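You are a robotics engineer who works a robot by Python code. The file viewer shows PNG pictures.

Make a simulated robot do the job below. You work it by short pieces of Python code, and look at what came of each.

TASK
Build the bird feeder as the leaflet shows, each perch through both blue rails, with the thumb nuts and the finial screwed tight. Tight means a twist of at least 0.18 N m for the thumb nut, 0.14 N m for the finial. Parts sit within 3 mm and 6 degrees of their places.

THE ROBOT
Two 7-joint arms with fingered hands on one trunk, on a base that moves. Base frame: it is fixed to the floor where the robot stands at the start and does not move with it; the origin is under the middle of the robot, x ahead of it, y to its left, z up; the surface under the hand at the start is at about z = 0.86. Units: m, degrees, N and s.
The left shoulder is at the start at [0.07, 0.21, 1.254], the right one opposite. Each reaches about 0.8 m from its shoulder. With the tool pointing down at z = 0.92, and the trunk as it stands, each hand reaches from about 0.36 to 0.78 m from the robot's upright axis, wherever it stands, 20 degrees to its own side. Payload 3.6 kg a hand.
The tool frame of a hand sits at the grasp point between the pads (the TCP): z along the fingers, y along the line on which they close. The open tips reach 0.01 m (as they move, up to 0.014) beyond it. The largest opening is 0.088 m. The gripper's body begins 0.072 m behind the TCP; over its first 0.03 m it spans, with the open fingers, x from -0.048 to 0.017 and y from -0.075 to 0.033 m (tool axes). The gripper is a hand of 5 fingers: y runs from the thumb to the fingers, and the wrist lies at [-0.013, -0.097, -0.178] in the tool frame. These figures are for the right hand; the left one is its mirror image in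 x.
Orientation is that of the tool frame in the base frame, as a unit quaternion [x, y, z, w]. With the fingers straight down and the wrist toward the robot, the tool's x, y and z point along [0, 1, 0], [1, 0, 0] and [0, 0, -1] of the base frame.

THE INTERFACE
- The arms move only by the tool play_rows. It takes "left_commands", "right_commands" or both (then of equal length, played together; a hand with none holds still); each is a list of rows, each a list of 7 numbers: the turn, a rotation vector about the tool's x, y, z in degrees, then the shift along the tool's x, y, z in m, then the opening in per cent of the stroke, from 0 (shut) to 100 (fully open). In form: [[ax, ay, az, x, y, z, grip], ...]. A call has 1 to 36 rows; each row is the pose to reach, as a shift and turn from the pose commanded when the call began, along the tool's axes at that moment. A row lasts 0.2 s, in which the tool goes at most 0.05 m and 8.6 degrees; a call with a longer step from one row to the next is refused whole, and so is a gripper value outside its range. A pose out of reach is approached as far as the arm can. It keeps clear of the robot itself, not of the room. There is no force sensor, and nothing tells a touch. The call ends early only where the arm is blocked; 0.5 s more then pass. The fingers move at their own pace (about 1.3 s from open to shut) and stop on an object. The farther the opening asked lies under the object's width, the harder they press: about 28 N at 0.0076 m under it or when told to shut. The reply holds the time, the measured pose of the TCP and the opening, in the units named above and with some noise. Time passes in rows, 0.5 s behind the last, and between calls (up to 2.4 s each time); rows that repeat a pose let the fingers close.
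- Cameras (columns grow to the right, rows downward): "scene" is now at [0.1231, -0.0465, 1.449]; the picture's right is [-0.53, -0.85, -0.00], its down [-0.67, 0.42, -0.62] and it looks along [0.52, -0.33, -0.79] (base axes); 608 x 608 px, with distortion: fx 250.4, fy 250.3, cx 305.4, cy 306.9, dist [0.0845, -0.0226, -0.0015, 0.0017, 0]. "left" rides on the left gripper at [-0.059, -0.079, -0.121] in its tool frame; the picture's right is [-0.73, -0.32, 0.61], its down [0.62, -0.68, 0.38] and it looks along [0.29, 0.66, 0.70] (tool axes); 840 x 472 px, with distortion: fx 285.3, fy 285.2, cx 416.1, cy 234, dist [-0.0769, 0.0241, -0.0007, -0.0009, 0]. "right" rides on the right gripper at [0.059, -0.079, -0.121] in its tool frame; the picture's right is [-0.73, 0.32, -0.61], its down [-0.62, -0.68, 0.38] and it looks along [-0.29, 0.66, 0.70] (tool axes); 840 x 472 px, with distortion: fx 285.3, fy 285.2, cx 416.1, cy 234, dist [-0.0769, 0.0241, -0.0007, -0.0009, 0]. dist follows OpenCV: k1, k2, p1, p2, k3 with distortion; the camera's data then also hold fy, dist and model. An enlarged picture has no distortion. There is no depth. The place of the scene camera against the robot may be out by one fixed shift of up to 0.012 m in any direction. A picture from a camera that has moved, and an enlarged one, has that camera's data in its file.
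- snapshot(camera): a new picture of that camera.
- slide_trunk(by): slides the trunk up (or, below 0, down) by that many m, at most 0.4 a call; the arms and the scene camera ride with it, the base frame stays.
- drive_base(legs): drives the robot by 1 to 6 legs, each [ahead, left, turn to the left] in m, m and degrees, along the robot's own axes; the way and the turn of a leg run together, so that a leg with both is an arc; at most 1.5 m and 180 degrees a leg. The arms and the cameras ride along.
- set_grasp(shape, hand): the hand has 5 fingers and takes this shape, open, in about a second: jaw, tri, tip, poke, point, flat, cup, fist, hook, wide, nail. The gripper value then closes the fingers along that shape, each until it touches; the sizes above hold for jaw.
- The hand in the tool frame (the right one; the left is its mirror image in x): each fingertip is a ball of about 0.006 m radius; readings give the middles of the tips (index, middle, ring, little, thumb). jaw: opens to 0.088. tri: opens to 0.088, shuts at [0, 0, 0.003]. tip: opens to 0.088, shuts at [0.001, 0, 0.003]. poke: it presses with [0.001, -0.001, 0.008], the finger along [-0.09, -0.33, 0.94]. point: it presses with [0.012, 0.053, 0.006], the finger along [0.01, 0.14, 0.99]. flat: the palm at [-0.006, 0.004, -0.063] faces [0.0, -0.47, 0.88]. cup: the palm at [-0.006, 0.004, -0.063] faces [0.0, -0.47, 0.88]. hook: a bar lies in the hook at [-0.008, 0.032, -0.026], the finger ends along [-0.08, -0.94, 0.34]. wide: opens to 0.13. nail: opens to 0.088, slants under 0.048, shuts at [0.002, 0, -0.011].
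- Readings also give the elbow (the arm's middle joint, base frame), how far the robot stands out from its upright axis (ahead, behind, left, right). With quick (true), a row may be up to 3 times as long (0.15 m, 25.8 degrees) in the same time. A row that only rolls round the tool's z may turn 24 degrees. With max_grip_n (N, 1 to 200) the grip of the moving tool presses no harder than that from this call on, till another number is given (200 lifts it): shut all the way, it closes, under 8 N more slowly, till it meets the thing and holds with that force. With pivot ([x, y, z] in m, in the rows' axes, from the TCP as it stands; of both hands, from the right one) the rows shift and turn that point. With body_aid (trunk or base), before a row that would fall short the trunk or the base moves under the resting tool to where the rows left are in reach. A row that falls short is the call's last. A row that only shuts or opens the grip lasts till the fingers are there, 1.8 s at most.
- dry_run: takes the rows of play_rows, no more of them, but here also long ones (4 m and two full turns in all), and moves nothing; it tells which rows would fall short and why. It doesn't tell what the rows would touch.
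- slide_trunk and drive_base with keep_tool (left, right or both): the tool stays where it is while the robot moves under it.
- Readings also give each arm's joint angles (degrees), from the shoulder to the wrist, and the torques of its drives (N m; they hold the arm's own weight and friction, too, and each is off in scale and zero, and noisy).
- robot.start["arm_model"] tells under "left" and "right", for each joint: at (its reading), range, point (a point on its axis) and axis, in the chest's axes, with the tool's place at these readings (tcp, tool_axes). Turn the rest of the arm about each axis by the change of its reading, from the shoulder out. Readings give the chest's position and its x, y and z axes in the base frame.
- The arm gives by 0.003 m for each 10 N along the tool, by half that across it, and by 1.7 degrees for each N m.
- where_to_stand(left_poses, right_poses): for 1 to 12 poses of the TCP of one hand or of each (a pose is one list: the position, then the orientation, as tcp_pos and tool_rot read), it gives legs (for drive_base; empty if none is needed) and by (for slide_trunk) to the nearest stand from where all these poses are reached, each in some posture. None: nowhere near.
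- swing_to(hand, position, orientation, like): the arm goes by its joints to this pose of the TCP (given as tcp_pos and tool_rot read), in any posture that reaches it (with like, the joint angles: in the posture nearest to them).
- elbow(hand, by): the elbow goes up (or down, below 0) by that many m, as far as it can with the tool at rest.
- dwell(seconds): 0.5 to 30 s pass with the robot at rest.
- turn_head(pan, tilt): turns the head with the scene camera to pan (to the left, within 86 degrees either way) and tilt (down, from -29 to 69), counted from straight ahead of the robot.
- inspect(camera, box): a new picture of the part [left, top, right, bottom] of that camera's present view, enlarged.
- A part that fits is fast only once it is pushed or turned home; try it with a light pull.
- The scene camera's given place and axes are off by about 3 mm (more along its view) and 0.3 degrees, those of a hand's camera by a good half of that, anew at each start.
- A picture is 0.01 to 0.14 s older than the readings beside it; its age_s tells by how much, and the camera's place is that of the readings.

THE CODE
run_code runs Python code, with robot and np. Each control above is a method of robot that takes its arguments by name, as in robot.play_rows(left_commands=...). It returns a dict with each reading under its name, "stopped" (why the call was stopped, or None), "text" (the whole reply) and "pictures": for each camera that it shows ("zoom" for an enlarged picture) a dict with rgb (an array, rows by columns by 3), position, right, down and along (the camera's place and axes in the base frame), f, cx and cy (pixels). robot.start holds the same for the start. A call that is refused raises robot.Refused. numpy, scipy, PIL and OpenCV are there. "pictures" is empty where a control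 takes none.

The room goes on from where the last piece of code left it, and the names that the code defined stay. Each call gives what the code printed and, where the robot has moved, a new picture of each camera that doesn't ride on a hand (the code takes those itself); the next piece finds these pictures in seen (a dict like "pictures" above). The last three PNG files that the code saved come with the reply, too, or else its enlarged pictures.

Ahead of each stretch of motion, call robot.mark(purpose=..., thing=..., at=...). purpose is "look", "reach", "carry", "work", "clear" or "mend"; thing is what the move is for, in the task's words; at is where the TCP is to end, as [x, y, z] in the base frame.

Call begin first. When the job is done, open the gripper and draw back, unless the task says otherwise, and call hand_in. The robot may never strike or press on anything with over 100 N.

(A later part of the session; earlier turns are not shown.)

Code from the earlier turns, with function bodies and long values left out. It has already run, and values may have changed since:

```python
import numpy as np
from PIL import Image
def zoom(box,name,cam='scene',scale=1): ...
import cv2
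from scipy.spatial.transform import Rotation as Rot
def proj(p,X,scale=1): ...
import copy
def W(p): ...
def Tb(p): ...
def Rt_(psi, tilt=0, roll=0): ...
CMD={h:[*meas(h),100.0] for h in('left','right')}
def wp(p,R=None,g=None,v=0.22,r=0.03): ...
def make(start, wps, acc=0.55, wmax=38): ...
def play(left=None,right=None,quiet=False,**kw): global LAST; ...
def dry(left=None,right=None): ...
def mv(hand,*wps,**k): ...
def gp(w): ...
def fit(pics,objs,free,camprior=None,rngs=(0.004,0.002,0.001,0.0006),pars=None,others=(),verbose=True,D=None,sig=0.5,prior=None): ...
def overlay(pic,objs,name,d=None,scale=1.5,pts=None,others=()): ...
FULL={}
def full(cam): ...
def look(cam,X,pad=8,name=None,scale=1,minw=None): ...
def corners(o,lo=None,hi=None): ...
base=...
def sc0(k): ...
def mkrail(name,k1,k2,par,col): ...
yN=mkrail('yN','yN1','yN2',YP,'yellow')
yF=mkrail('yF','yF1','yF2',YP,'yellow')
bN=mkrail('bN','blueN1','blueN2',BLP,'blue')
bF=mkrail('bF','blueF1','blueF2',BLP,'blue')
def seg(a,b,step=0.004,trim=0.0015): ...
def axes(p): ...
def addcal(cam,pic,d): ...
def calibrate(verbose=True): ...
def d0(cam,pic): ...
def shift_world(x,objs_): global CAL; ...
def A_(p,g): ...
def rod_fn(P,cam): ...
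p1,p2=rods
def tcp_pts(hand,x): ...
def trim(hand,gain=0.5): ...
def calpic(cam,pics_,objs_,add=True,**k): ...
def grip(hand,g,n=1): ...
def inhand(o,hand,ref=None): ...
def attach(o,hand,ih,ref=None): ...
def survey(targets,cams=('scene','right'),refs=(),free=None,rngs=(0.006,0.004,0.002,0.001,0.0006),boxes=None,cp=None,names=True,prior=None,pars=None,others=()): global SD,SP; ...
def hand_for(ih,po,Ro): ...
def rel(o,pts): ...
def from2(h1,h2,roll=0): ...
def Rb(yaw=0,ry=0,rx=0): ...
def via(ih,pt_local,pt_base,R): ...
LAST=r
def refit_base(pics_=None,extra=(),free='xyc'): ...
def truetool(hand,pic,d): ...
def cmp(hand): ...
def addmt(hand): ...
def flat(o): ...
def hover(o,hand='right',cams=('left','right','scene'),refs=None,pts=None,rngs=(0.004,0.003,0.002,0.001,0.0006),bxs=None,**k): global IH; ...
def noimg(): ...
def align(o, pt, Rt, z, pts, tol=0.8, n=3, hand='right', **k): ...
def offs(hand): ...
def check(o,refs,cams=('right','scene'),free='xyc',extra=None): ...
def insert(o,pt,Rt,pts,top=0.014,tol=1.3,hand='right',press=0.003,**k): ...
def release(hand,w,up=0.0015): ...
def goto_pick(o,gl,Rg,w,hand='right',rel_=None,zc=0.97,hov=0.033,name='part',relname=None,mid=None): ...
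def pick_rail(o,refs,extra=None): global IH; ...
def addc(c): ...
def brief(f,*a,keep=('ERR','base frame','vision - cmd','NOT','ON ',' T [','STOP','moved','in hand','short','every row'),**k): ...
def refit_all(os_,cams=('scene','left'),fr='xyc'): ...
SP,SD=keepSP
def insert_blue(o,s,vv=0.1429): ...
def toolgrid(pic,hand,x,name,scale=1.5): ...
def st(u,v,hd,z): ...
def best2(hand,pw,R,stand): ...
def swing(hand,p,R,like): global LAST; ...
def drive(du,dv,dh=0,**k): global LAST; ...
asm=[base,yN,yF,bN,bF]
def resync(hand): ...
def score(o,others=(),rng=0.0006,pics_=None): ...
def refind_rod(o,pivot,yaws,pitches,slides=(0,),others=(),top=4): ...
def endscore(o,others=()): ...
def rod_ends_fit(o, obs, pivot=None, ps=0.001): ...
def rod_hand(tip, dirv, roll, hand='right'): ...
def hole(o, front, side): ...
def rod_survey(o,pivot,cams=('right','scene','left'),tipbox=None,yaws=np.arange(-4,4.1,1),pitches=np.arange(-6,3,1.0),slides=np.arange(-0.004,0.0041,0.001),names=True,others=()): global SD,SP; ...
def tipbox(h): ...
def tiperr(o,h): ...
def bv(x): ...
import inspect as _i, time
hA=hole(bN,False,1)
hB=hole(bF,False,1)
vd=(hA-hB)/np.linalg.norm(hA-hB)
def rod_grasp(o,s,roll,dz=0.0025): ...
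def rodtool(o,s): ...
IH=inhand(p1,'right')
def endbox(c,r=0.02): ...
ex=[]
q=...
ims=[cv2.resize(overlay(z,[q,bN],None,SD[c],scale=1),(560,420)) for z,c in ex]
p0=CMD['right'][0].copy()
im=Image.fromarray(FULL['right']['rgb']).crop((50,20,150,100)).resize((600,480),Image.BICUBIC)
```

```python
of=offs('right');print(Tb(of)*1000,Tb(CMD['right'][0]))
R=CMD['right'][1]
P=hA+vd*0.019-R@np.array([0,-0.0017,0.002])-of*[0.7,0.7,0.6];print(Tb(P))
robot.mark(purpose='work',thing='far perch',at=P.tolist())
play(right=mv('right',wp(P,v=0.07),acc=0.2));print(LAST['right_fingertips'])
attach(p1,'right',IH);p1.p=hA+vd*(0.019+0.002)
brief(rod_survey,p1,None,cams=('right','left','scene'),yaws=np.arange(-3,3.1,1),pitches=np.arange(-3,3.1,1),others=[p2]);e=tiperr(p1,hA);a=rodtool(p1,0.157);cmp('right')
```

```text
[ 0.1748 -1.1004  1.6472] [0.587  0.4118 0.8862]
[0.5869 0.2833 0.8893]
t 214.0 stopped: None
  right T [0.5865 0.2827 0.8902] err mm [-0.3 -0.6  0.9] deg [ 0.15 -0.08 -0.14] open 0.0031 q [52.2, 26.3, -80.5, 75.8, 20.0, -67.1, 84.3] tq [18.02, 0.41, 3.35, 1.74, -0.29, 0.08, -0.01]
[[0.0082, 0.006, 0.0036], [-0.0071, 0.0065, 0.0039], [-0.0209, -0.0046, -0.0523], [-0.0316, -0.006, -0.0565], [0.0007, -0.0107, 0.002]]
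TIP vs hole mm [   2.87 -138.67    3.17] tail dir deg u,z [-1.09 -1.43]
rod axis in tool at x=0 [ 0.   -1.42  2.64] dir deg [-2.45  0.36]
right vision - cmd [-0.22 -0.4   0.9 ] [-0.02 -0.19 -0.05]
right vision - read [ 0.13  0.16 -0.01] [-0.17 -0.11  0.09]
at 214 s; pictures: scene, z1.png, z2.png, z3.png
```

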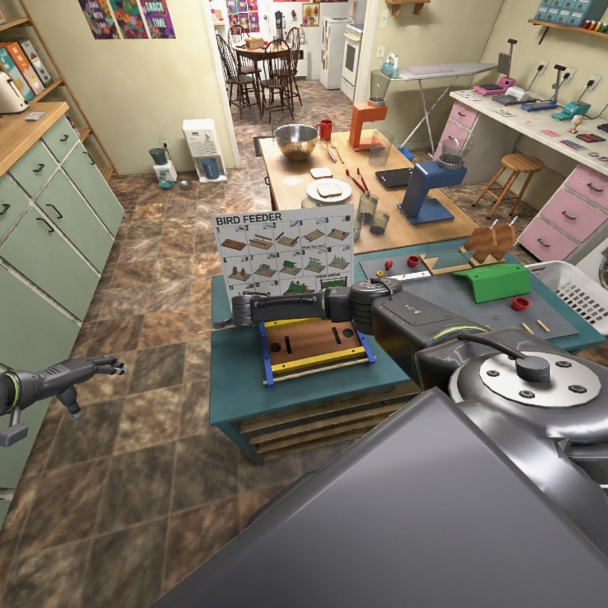

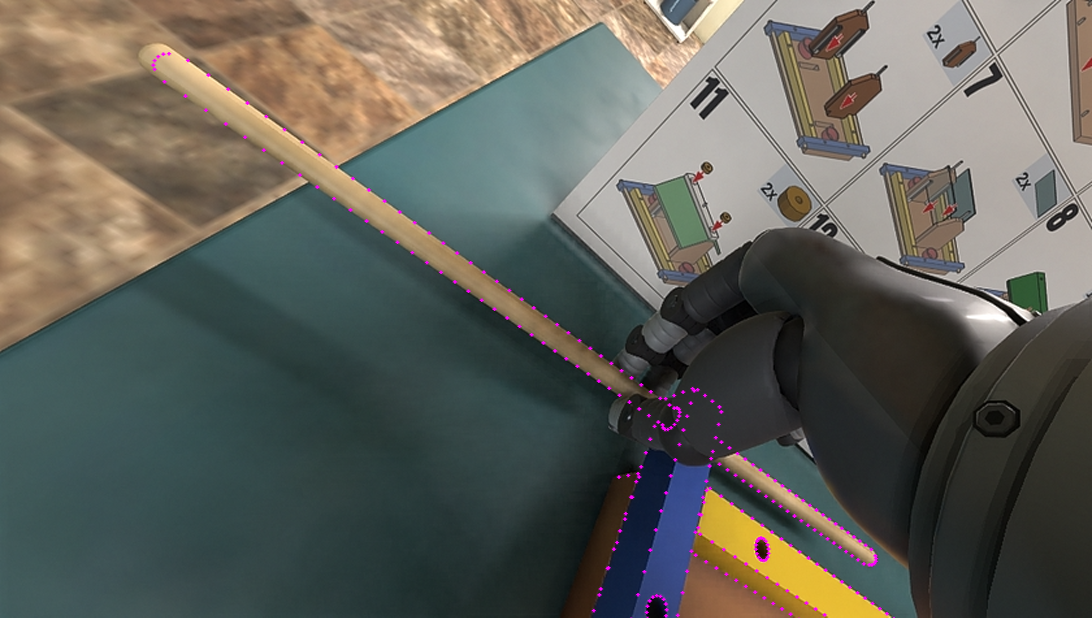

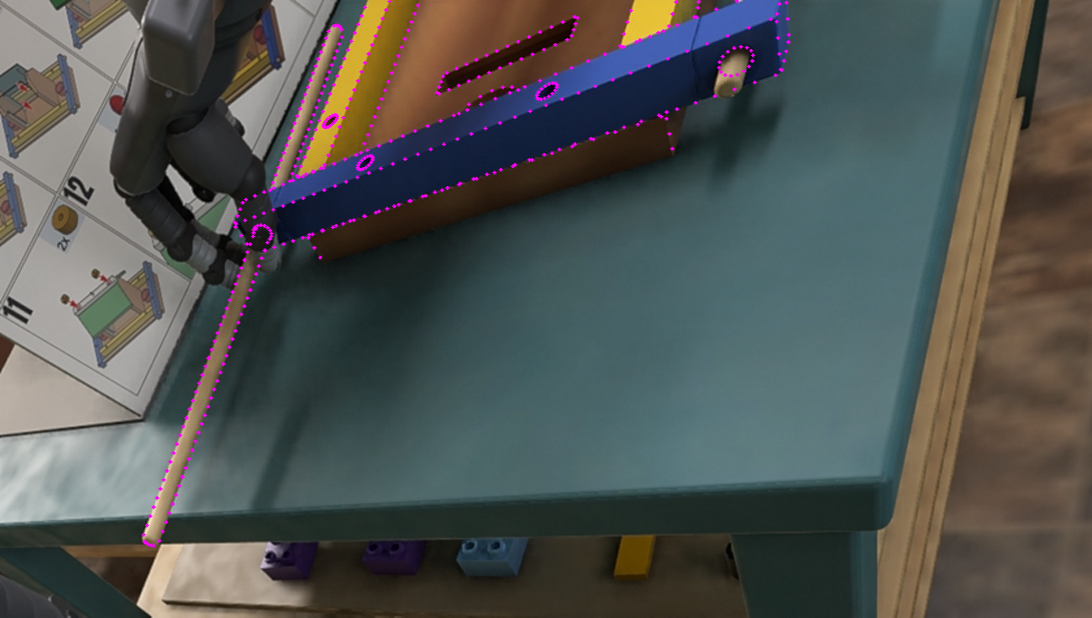

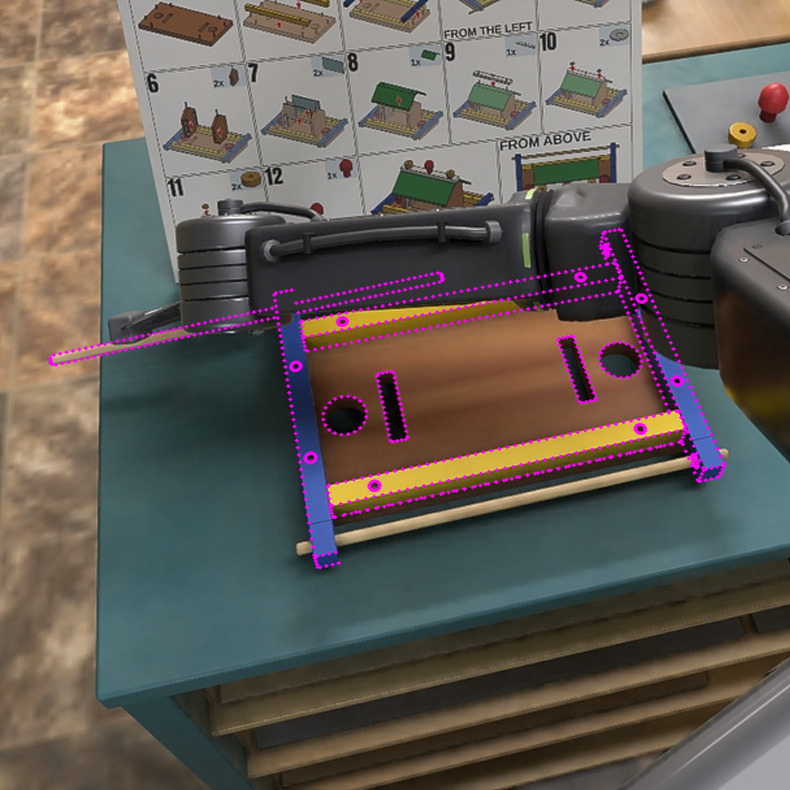

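```python
p0,R0,g0=CMD['right']
q=copy.copy(p1);pv=hA-vd*0.008
y=Rot.from_rotvec(base.R[:,0]*np.radians(-7.5)).apply(vd);x=np.cross(y,[0,0,1]);x/=np.linalg.norm(x);q.R=np.array([x,y,np.cross(x,y)]).T;q.p=pv+y*(0.16-0.1387+0.008);print(q)
G,RG=rod_grasp(q,0.0435,20);print(Tb(G),Tb(RG[:,2]))
rel_=[(p0,R0,gp(0.010)),(p0,R0,gp(0.018)),(p0,R0,gp(0.018))]
seq=make(rel_[-1],[wp(p0+[0,0,0.04],v=0.08,r=0.015),wp(G-RG[:,2]*0.035,RG,gp(0.02),v=0.12,r=0.015),wp(G-RG[:,2]*0.02,v=0.06)])
r=dry(right=rel_+seq)
if 'every row' in r['text']:
    robot.mark(purpose='reach',thing='far perch',at=G.tolist());play(right=rel_+seq)
    p1.p,p1.R=q.p,q.R
    brief(rod_survey,p1,pv,cams=('right','left','scene'),yaws=np.arange(-8,8.1,1),pitches=np.arange(-3,8.1,1),slides=np.arange(-0.01,0.0101,0.001),others=[p2]);e=tiperr(p1,hA);print(p1);cmp('right')
```

```text
p1 T[0.5853 0.2846 0.8845] yaw 0.15 ry 0.00 rx -7.60
[0.5872 0.1694 0.9019] [-0.3417 -0.1251 -0.9314]
every row is in reach
right fingertips at the last pose, as now bent (base frame): [[0.624, -0.025, 0.914], [0.62, -0.04, 0.915], [0.625, -0.048, 0.973], [0.623, -0.057, 0.98], [0.608, -0.027, 0.922]]
t 218.0 stopped: None
  right T [0.5938 0.1691 0.92  ] err mm [-0.3 -2.8 -0.5] deg [ 0.07 -0.05 -0.13] open 0.0203 q [59.8, 38.4, -80.3, 74.8, 50.2, -72.1, 60.4] tq [18.63, 4.04, 3.73, 1.04, -0.19, 0.08, -0.02]
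TIP vs hole mm [   7.37 -136.53   13.32] tail dir deg u,z [-3.05 -6.04]
p1 T[0.5842 0.2859 0.8848] yaw 2.96 ry 0.09 rx -6.05
right vision - cmd [-0.16 -1.69  0.32] [ 0.17 -0.09 -0.08]
right vision - read [0.09 1.15 0.86] [ 0.1  -0.04  0.04]
at 218 s; pictures: scene, z1.png, z2.png, z3.png
```

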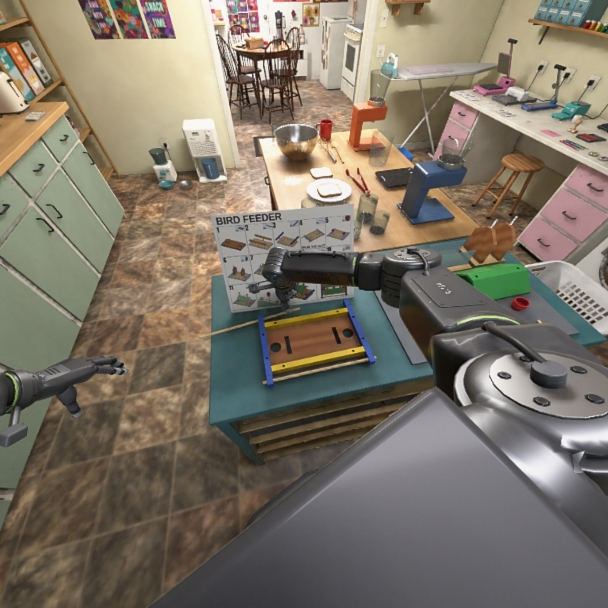

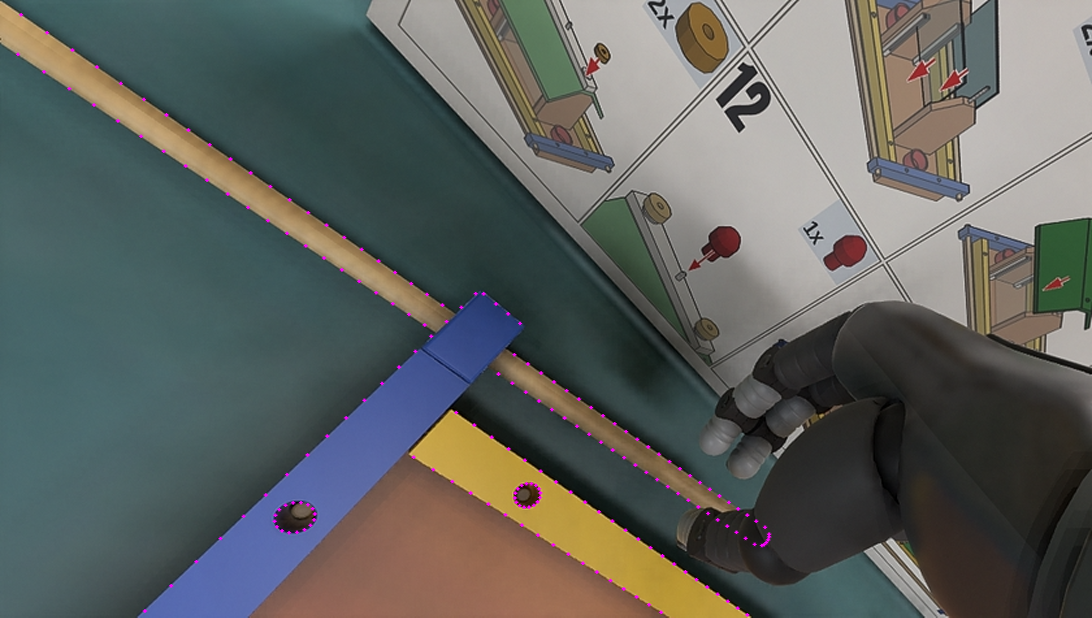

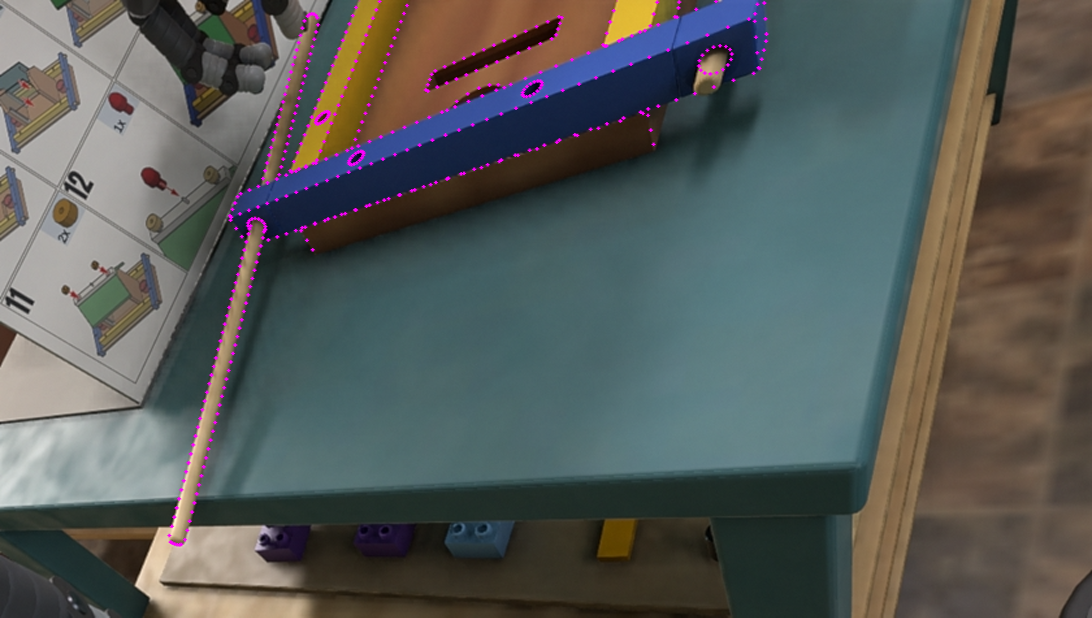

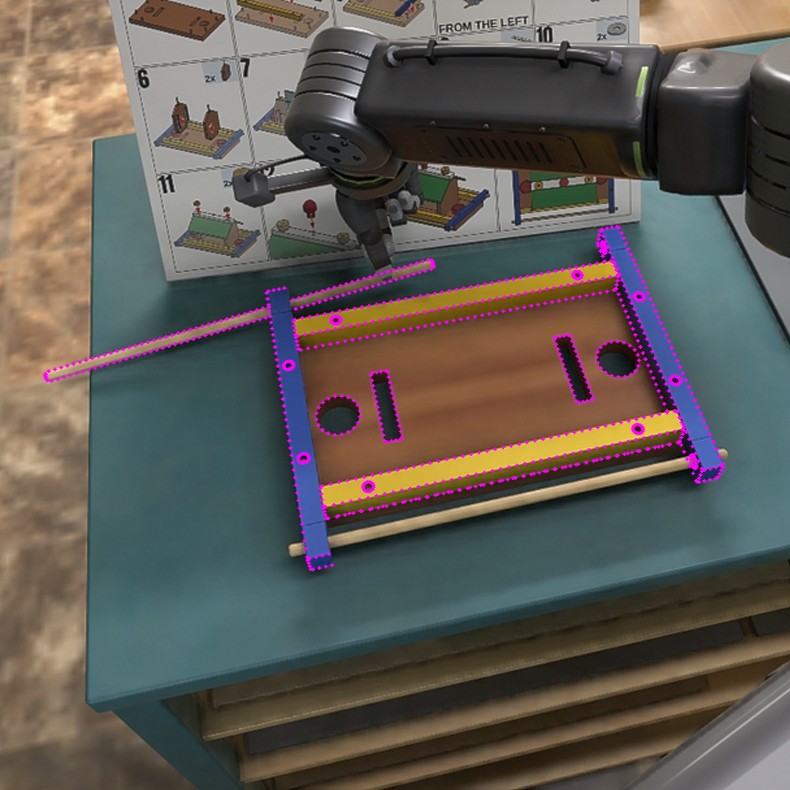

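```python
of=offs('right');G,RG=rod_grasp(p1,0.044,20,dz=0.0027);print(Tb(G))
play(right=mv('right',wp(G-of*0.7-RG[:,2]*0.008,RG,gp(0.018),v=0.05,r=0.004),wp(G-of*0.7,v=0.04)))
brief(survey,[p1],cams=('scene','right','left'),refs=asm+[p2],free={p1:'xzac'},boxes={'scene':[np.vstack([corners(p1),corners(base)])],'right':[corners(p1)],'left':[np.vstack([corners(p1),corners(bN)])]},rngs=(0.002,0.001,0.0006),names=False);print(p1);cmp('right');a=rodtool(p1,0.044)
look('right',tcp_pts('right',np.array([[-.03,-.03,0],[.03,.03,0],[.03,-.03,0],[-.03,.03,0]])),name='z1.png');
```

```text
[0.5919 0.171  0.8992]
t 219.1 stopped: None
  right T [0.5918 0.1706 0.8983] err mm [-0.2 -1.6 -0.7] deg [ 0.15  0.27 -0.15] open 0.0186 q [57.6, 37.8, -80.2, 72.1, 50.3, -67.3, 57.0] tq [18.52, 3.63, 3.43, 1.34, -0.2, 0.1, 0.08]
p1 T[0.5842 0.2859 0.8848] yaw 2.94 ry 0.09 rx -6.08
right vision - cmd [ 1.09 -1.91 -0.24] [ 0.08  0.14 -0.08]
right vision - read [ 1.31 -0.29  0.49] [-0.07 -0.13  0.07]
rod axis in tool at x=0 [ 0.   -2.15  2.49] dir deg [-0.01  0.13]
at 219 s; pictures: scene, z1.png
```

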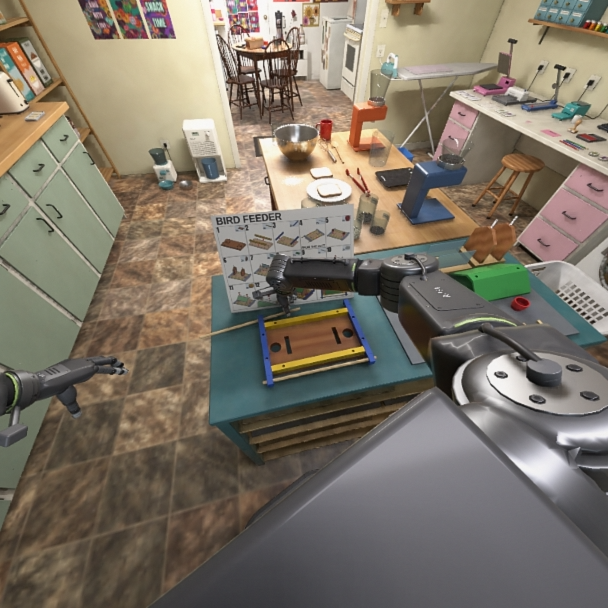

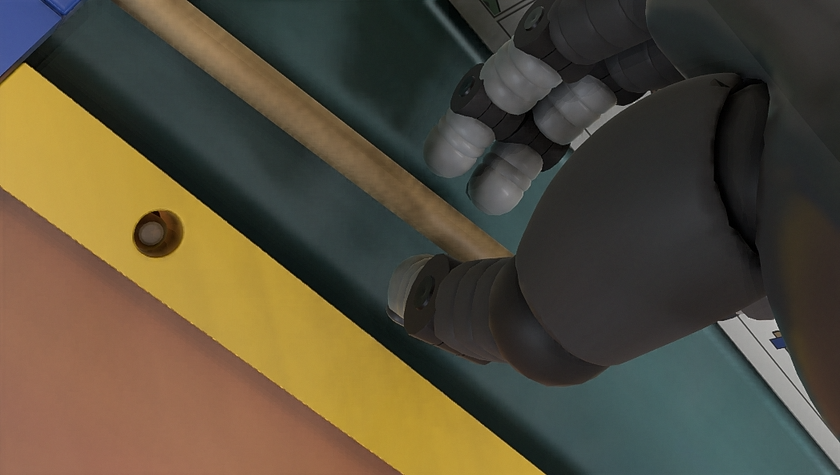

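```python
IHp=inhand(p1,'right')
IH=IHp
s_in=((hA-p1.w([0,-0.16,0]))@vd)
P1,R1=rod_hand(hA-vd*(s_in+0.012)+bv([0.002,0,0.003]),vd+bv([-0.002,0,-0.003])/0.14,26)
P2,R2=rod_hand(hB+vd*0.008+bv([0.0005,0,0.001]),vd,26)
p0,R0,g0=CMD['right']
seq=make((p0,R0,0),[wp(P1,R1,v=0.03,r=0.008),wp(P2,R2,v=0.07)],acc=0.2,wmax=12)
r=dry(right=[(p0,R0,0)]+seq);print(len(seq))
if 'every row' in r['text']:
    play(right=[(p0,R0,0)],max_grip_n=4.5);print(LAST['right_fingertips'])
    robot.mark(purpose='work',thing='far perch',at=(P2-vd*0.034).tolist());play(right=seq);print(LAST['right_fingertips'])
    attach(p1,'right',IH);brief(rod_survey,p1,None,tipbox=tipbox(hB),yaws=np.arange(-2,2.1,0.5),pitches=np.arange(-2,2.1,0.5),slides=np.arange(-0.004,0.0081,0.001),others=[p2]);e=tiperr(p1,hB);a=rodtool(p1,0.044)
```

```text
p1 in hand [114.8  -1.    2.6] [ -0.02 -19.91  -0.02]
every row is in reach
right fingertips at the last pose, as now bent (base frame): [[0.581, -0.158, 0.882], [0.577, -0.171, 0.882], [0.575, -0.185, 0.935], [0.573, -0.195, 0.94], [0.553, -0.156, 0.895]]
17
t 220.4 stopped: None
  right T [0.5917 0.1707 0.8982] err mm [-0.3 -1.5 -0.8] deg [ 0.09  0.18 -0.13] open 0.0012 q [57.6, 37.8, -80.2, 72.1, 50.3, -67.3, 57.0] tq [19.15, 3.77, 3.58, 1.49, -0.17, 0.07, -0.02]
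[[0.0068, 0.0074, 0.005], [-0.0064, 0.0071, 0.0033], [-0.0207, -0.0063, -0.0465], [-0.0305, -0.0072, -0.0534], [0.0002, -0.009, 0.003]]
t 224.3 stopped: None
  right T [0.5886 0.0312 0.8911] err mm [ 0.1 -1.6 -0.4] deg [0.42 0.24 0.2 ] open 0.0 q [51.9, 54.3, -75.1, 70.5, 67.5, -58.2, 38.2] tq [15.31, 8.64, 3.75, 0.78, -0.04, 0.1, -0.02]
[[0.0073, 0.0079, 0.0029], [-0.0082, 0.0073, 0.0046], [-0.0212, -0.0033, -0.053], [-0.031, -0.0058, -0.0569], [0.0002, -0.009, 0.003]]
TIP vs hole mm [-0.4   7.42  2.18] tail dir deg u,z [ 0.4  -0.77]
rod axis in tool at x=0 [ 0.   -1.71  2.  ] dir deg [1.24 0.47]
at 224 s; pictures: scene, z1.png, z2.png, z3.png
```

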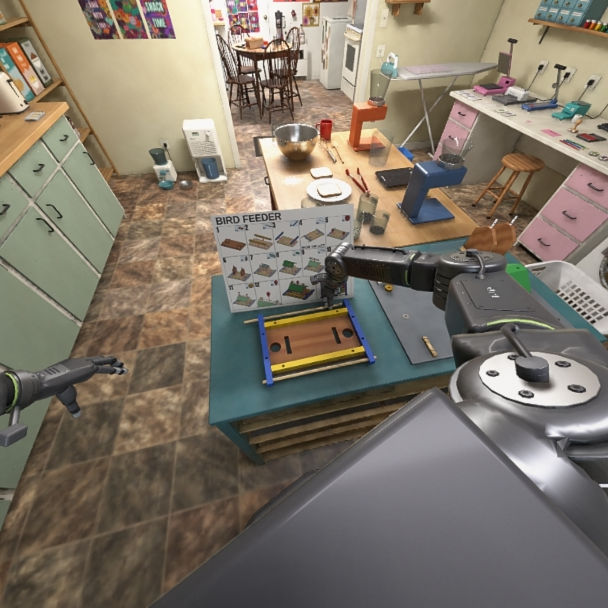

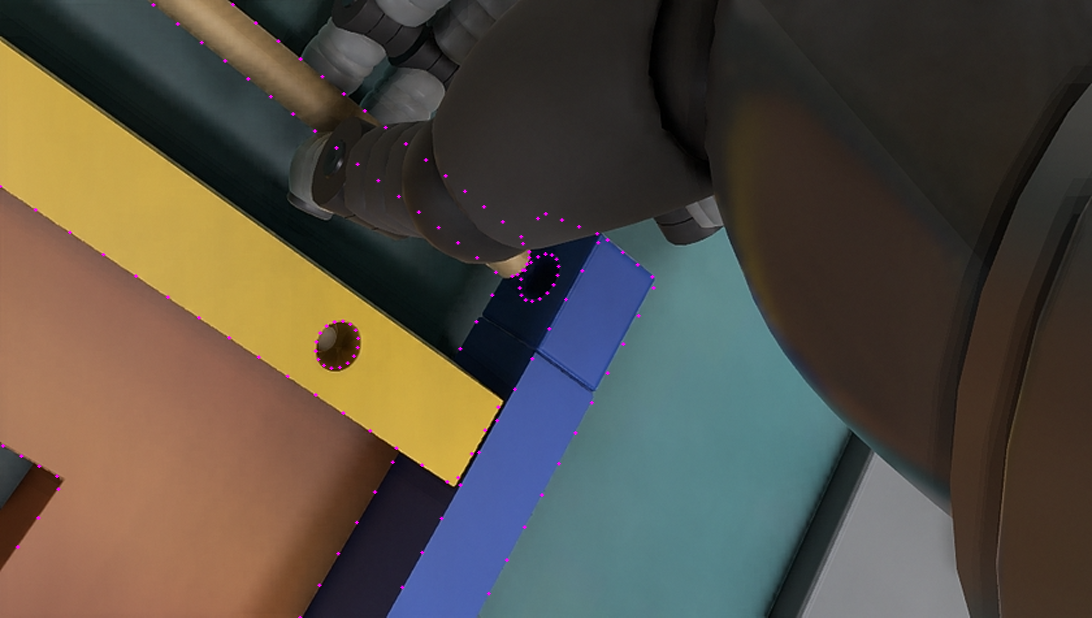

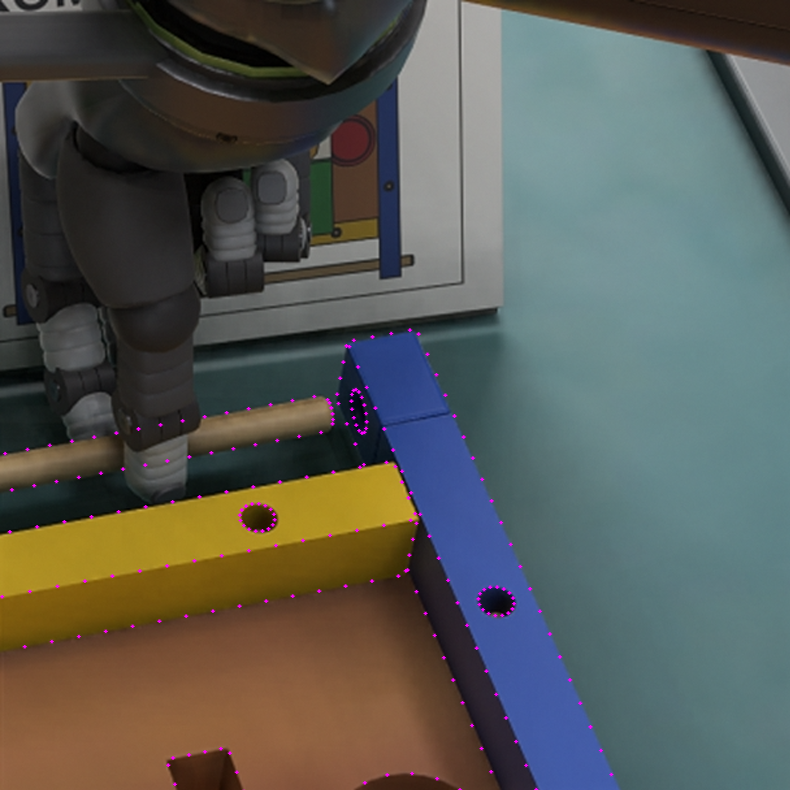

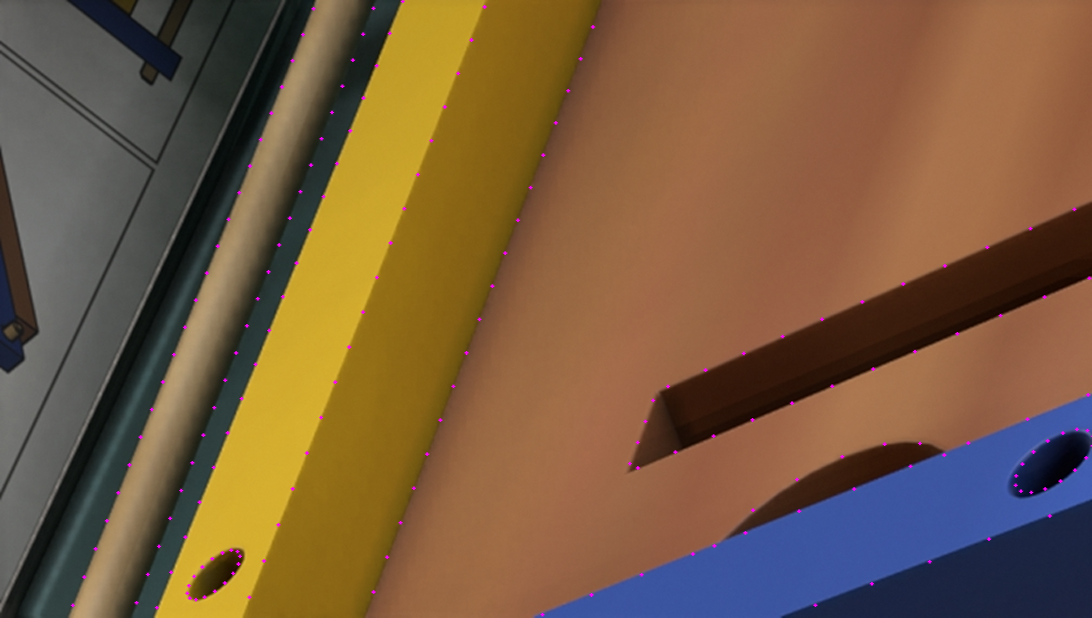

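```python
p0=CMD['right'][0].copy()
play(right=mv('right',wp(p0+bv([0.0003,-0.004,-0.0019]),v=0.015,r=0),wp(p0+bv([0.0003,-0.015,-0.0019]),v=0.02)))
p1.p=p1.p+bv([0,-0.015,-0.001])
brief(rod_survey,p1,None,tipbox=tipbox(hB),yaws=np.arange(-1,1.1,0.5),pitches=np.arange(-1,1.1,0.5),slides=np.arange(-0.004,0.0091,0.001),others=[p2]);e=tiperr(p1,hB);print(base.loc(p1.p)*1000);a=rodtool(p1,0.044)
z=look('scene',endbox(hA,0.04));overlay(z,[p1]+asm,'z3.png',SD['scene'],scale=1);
```

```text
t 226.6 stopped: None
  right T [0.5892 0.0168 0.8887] err mm [ 0.4 -1.  -0.9] deg [0.29 0.2  0.33] open 0.0 q [51.2, 55.2, -74.6, 69.4, 68.5, -57.4, 36.0] tq [16.72, 7.5, 3.56, 0.45, -0.1, 0.02, 0.08]
TIP vs hole mm [ 0.93 -6.33 -0.56] tail dir deg u,z [ 0.19 -0.25]
[104.0668  20.6186   9.2752]
rod axis in tool at x=0 [ 0.   -1.16  2.81] dir deg [0.85 0.13]
at 227 s; pictures: scene, z1.png, z2.png, z3.png
```

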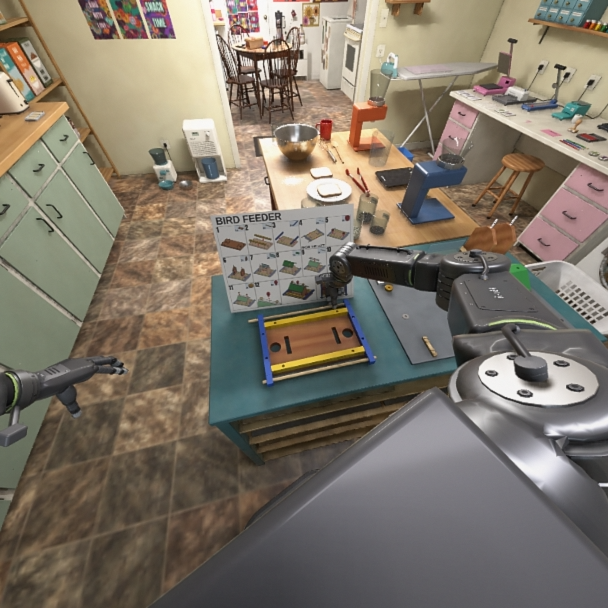

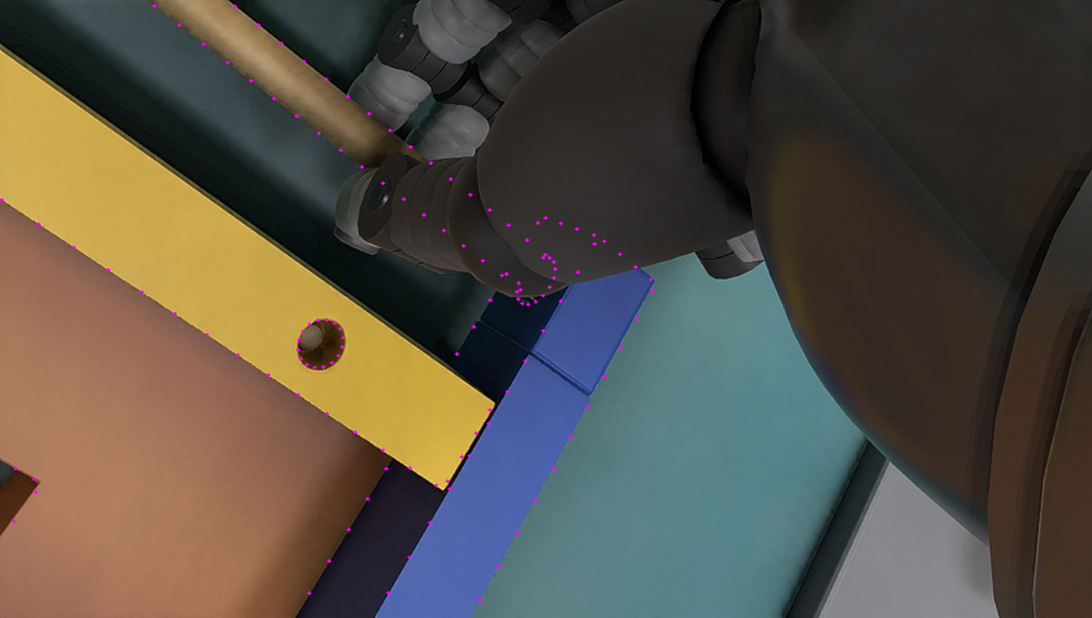

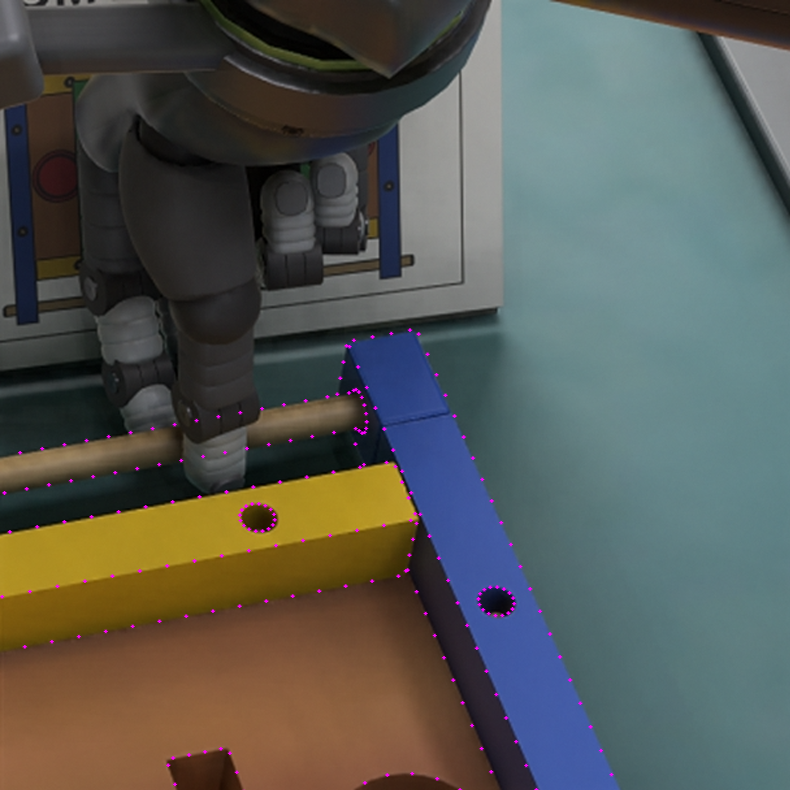

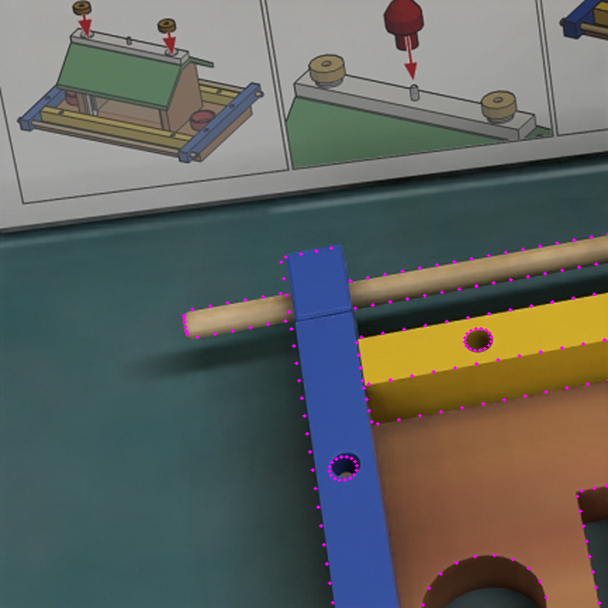

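```python
p0=CMD['right'][0].copy()
play(right=mv('right',wp(p0+bv([-0.0005,-0.0205,0.0003]),v=0.035)))
p1.p=p1.p+bv([0,-0.0205,0])
brief(rod_survey,p1,None,tipbox=tipbox(hB),yaws=np.arange(-1,1.1,0.5),pitches=np.arange(-1,1.1,0.5),slides=np.arange(-0.004,0.0091,0.001),others=[p2],names=False);e=tiperr(p1,hB);print(base.loc(p1.p)*1000)
z=look('scene',np.vstack([corners(o) for o in asm+[p1,p2]]));overlay(z,[p1,p2]+asm,'z1.png',SD['scene'],scale=2);
```

```text
t 227.8 stopped: None
  right T [ 0.5885 -0.0031  0.8896] err mm [ 0.2 -0.3 -0.3] deg [0.29 0.2  0.33] open 0.0 q [50.3, 56.9, -73.8, 68.6, 70.1, -56.4, 33.0] tq [14.89, 8.85, 3.62, 0.24, -0.02, 0.14, -0.02]
TIP vs hole mm [  0.19 -27.34  -0.95] tail dir deg u,z [ 0.28 -0.12]
[103.5668  -0.3855   9.2432]
at 228 s; pictures: scene, z1.png
```

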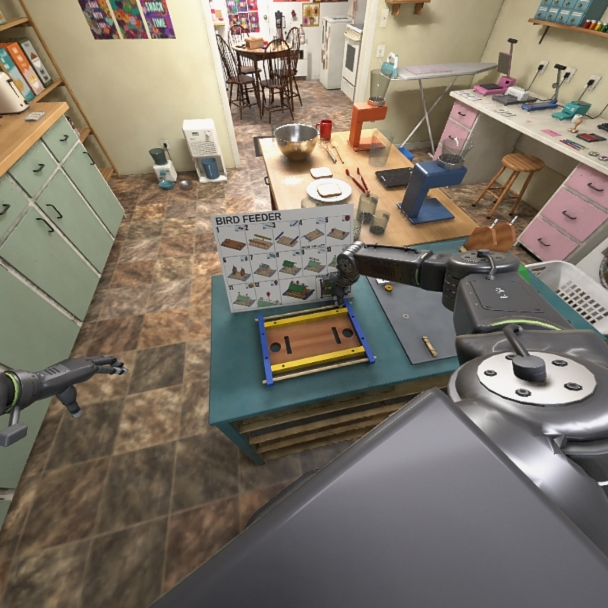

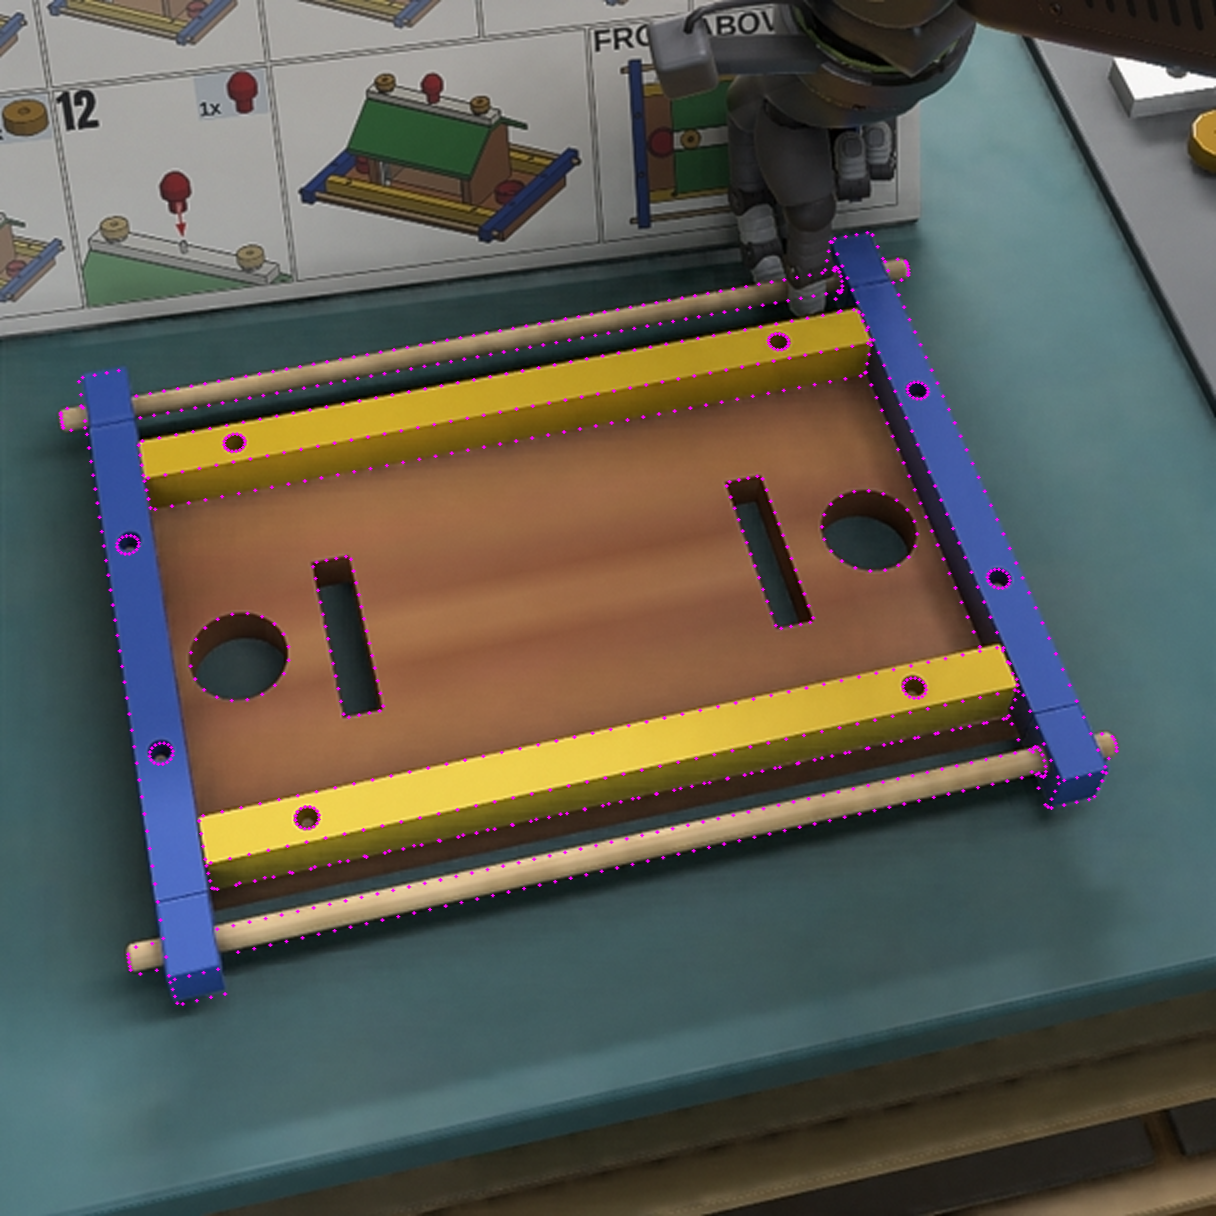

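```python
asm=[base,yN,yF,bN,bF,p1,p2]
print(robot.start['arm_model']['right'] if 0 else [j['range'] for j in robot.start['arm_model']['right']['joints']] if 'joints' in robot.start['arm_model']['right'] else robot.start['arm_model']['right'])
print(Tb(Rt_(-90,30)[:,2]))
t0=time.time()
PO={'cup1':([0.72,-0.31,0.895],Rt_(-15)),'cup2':([0.478,-0.557,0.895],Rt_(-30)),'cupL':([0.484,0.225,0.89],Rt_(20)),
'gA':([0.71,-0.565,0.985],Rt_(-90,25)),'gB':([0.71,-0.64,0.985],Rt_(-90,0)),'sL-':([0.484,0.188,0.98],Rt_(-90,25)),'sR+':([0.484,0.038,0.98],Rt_(90,0)),
'pn':([0.76,-0.44,0.95],Rt_(0)),'pnP':([0.444,0.113,1.03],Rt_(0))}
print(' '*24,'  '.join('%7s'%k for k in PO))
for s_ in[(0.0,0.0,0,1.26),(0.02,-0.1,0,1.26),(0.02,-0.1,0,1.2),(0.02,-0.2,0,1.26),(0.02,-0.1,15,1.26)]:
    print('%-24s'%(s_,),' '.join(best2('right',W(p),R,st(*s_)) for p,R in PO.values()),round(time.time()-t0))
```

```text
{'at': [-66.39, 66.4, 95.46, 125.74, 90.36, -80.94, 12.33], 'range': [[-66.0, 170.0], [-23.0, 147.0], [-147.0, 147.0], [2.0, 144.0], [-164.0, 164.0], [-81.0, 81.0], [-172.0, 172.0]], 'point': [[0.0676, -0.1401, 0.0005], [0.0676, -0.208, 0.0007], [0.0338, -0.2924, -0.014], [-0.0217, -0.5008, -0.035], [0.0634, -0.5094, 0.012], [0.2339, -0.4673, 0.1036], [0.2674, -0.4673, 0.0599]], 'axis': [[0.0, -1.0, 0.0018], [-0.4023, 0.0016, 0.9155], [-0.3665, -0.9167, -0.1594], [-0.4803, 0.0397, 0.8762], [0.8609, 0.2127, 0.4622], [0.171, -0.9765, 0.1309], [0.6087, 0.0003, -0.7934]], 'slides': [False, False, False, False, False, False, False], 'tcp': [0.3323, -0.4547, -0.0734], 'tool_axes': [[-0.0016, 1.0, -0.0008], [1.0, 0.0016, 0.0087], [0.0087, -0.0008, -1.0]]}
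[ 0.5    0.    -0.866]
                            cup1     cup2     cupL       gA       gB      sL-      sR+       pn      pnP
(0.0, 0.0, 0, 1.26)       14/ 15   44/ 49    2/  7    none     none     none     7/ 40    none    -1/ 15  2
(0.02, -0.1, 0, 1.26)     25/ 34   31/ 35    none    23/ 23    none     none     6/ 32    none    -1/  2  3
(0.02, -0.1, 0, 1.2)      16/ 34   25/ 11    none    19/ 19    none     none     3/ 33    8/  8   -1/  3  5
(0.02, -0.2, 0, 1.26)     21/ 28   13/ 22    none    13/ 16    none     none     7/ 12   16/ 16    none   6
(0.02, -0.1, 15, 1.26)    21/ 35   21/ -1    1/  5   30/ 20    none     none    10/ 42   34/ 35   -1/ 12  8
at 228 s; pictures: none, as the robot has not moved
```

```python
t0=time.time()
for tl in(20,30,40):
    print('tilt',tl)
    for hd in(-10,5,19):
        print('  hd',hd,'place',[(v,best2('right',W([0.484,0.188,0.975]),Rt_(-90,tl),st(0.0,v,hd,1.37))) for v in(0.15,0.25,0.35,0.45)],'pick',[(v,best2('right',W([0.71,-0.565,0.975]),Rt_(-90,tl),st(0.02,v,hd,1.33))) for v in(-0.2,-0.1,0,0.05)])
PO={'cup1':([0.72,-0.31,0.895],Rt_(-10)),'cup2':([0.478,-0.557,0.895],Rt_(-30)),'cupL':([0.484,0.225,0.89],Rt_(45)),'cupR':([0.484,0.0,0.89],Rt_(20)),
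'gA':([0.71,-0.565,0.975],Rt_(-90,30)),'gB':([0.71,-0.64,0.975],Rt_(-90,0)),'sR+':([0.484,0.038,0.98],Rt_(90,0)),
'pn':([0.76,-0.44,0.95],Rt_(0)),'pnP':([0.444,0.113,1.03],Rt_(0)),'pnP2':([0.524,0.113,1.03],Rt_(0))}
print(' '*24,'  '.join('%7s'%k for k in PO))
for s_ in[(0.02,0.0,19,1.33),(0.02,-0.05,19,1.33),(0.02,-0.1,19,1.33),(0.02,-0.1,30,1.33),(0.02,-0.15,19,1.33)]:
    print('%-24s'%(s_,),' '.join(best2('right',W(p),R,st(*s_)) for p,R in PO.values()),round(time.time()-t0))
```

```text
tilt 20
  hd -10 place [(0.15, '  none  '), (0.25, '  none  '), (0.35, '  none  '), (0.45, '  1/ -1 ')] pick [(-0.2, '  none  '), (-0.1, '  none  '), (0, '  none  '), (0.05, '  none  ')]
  hd 5 place [(0.15, '  none  '), (0.25, '  none  '), (0.35, '  none  '), (0.45, '  3/ -1 ')] pick [(-0.2, ' 19/ 20 '), (-0.1, ' 18/ 18 '), (0, '  none  '), (0.05, '  none  ')]
  hd 19 place [(0.15, '  none  '), (0.25, '  none  '), (0.35, '  none  '), (0.45, '  3/ -1 ')] pick [(-0.2, ' 24/ 18 '), (-0.1, ' 36/ 27 '), (0, '  5/  5 '), (0.05, '  none  ')]
tilt 30
  hd -10 place [(0.15, '  none  '), (0.25, '  none  '), (0.35, '  0/ -1 '), (0.45, '  7/ -1 ')] pick [(-0.2, '  4/  4 '), (-0.1, '  none  '), (0, '  none  '), (0.05, '  none  ')]
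  hd 5 place [(0.15, '  none  '), (0.25, '  none  '), (0.35, '  1/ -1 '), (0.45, '  7/ -1 ')] pick [(-0.2, ' 21/ 18 '), (-0.1, ' 30/ 30 '), (0, '  none  '), (0.05, '  none  ')]
  hd 19 place [(0.15, '  none  '), (0.25, '  none  '), (0.35, '  2/ -1 '), (0.45, '  7/ -1 ')] pick [(-0.2, ' 22/ 15 '), (-0.1, ' 33/ 27 '), (0, ' 24/ 24 '), (0.05, '  none  ')]
tilt 40
  hd -10 place [(0.15, '  none  '), (0.25, '  none  '), (0.35, '  7/ -1 '), (0.45, ' 13/ -1 ')] pick [(-0.2, ' 23/ 23 '), (-0.1, ' -4/ -4 '), (0, '  none  '), (0.05, '  none  ')]
  hd 5 place [(0.15, '  none  '), (0.25, '  1/ -1 '), (0.35, '  7/ -1 '), (0.45, ' 14/ -1 ')] pick [(-0.2, ' 24/ 14 '), (-0.1, ' 33/ 26 '), (0, ' 12/ 12 '), (0.05, '  none  ')]
  hd 19 place [(0.15, '  none  '), (0.25, '  0/ -1 '), (0.35, '  8/ -1 '), (0.45, ' 14/ -1 ')] pick [(-0.2, ' 26/ 11 '), (-0.1, ' 35/ 20 '), (0, ' 32/ 32 '), (0.05, '  6/  6 ')]
                            cup1     cup2     cupL     cupR       gA       gB      sR+       pn      pnP     pnP2
(0.02, 0.0, 19, 1.33)     42/ 42   33/ -1   21/ 34   14/ 21   24/ 24    none    25/ 37    none    -1/ 11   -1/ 14  13
(0.02, -0.05, 19, 1.33)   39/ 47   31/ -1   21/ 26   14/ 19   39/ 34    none    20/ 42   11/ 11   -1/ 14   -1/ 16  15
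(0.02, -0.1, 19, 1.33)    34/ 44   29/ -1    9/ 14   13/ 20   33/ 27    none    20/ 45   28/ 28   -1/ 13   -1/ 16  16
(0.02, -0.1, 30, 1.33)    38/ 46   27/ -1   22/ 31   13/ 16   41/ 24    none    25/ 37   38/ 38   -1/ 11   -1/ 14  18
(0.02, -0.15, 19, 1.33)   29/ 40   26/ -1    none    13/ 21   28/ 20    none    17/ 45   36/ 36   -1/  9   -1/ 13  20
at 228 s; pictures: none, as the robot has not moved
```

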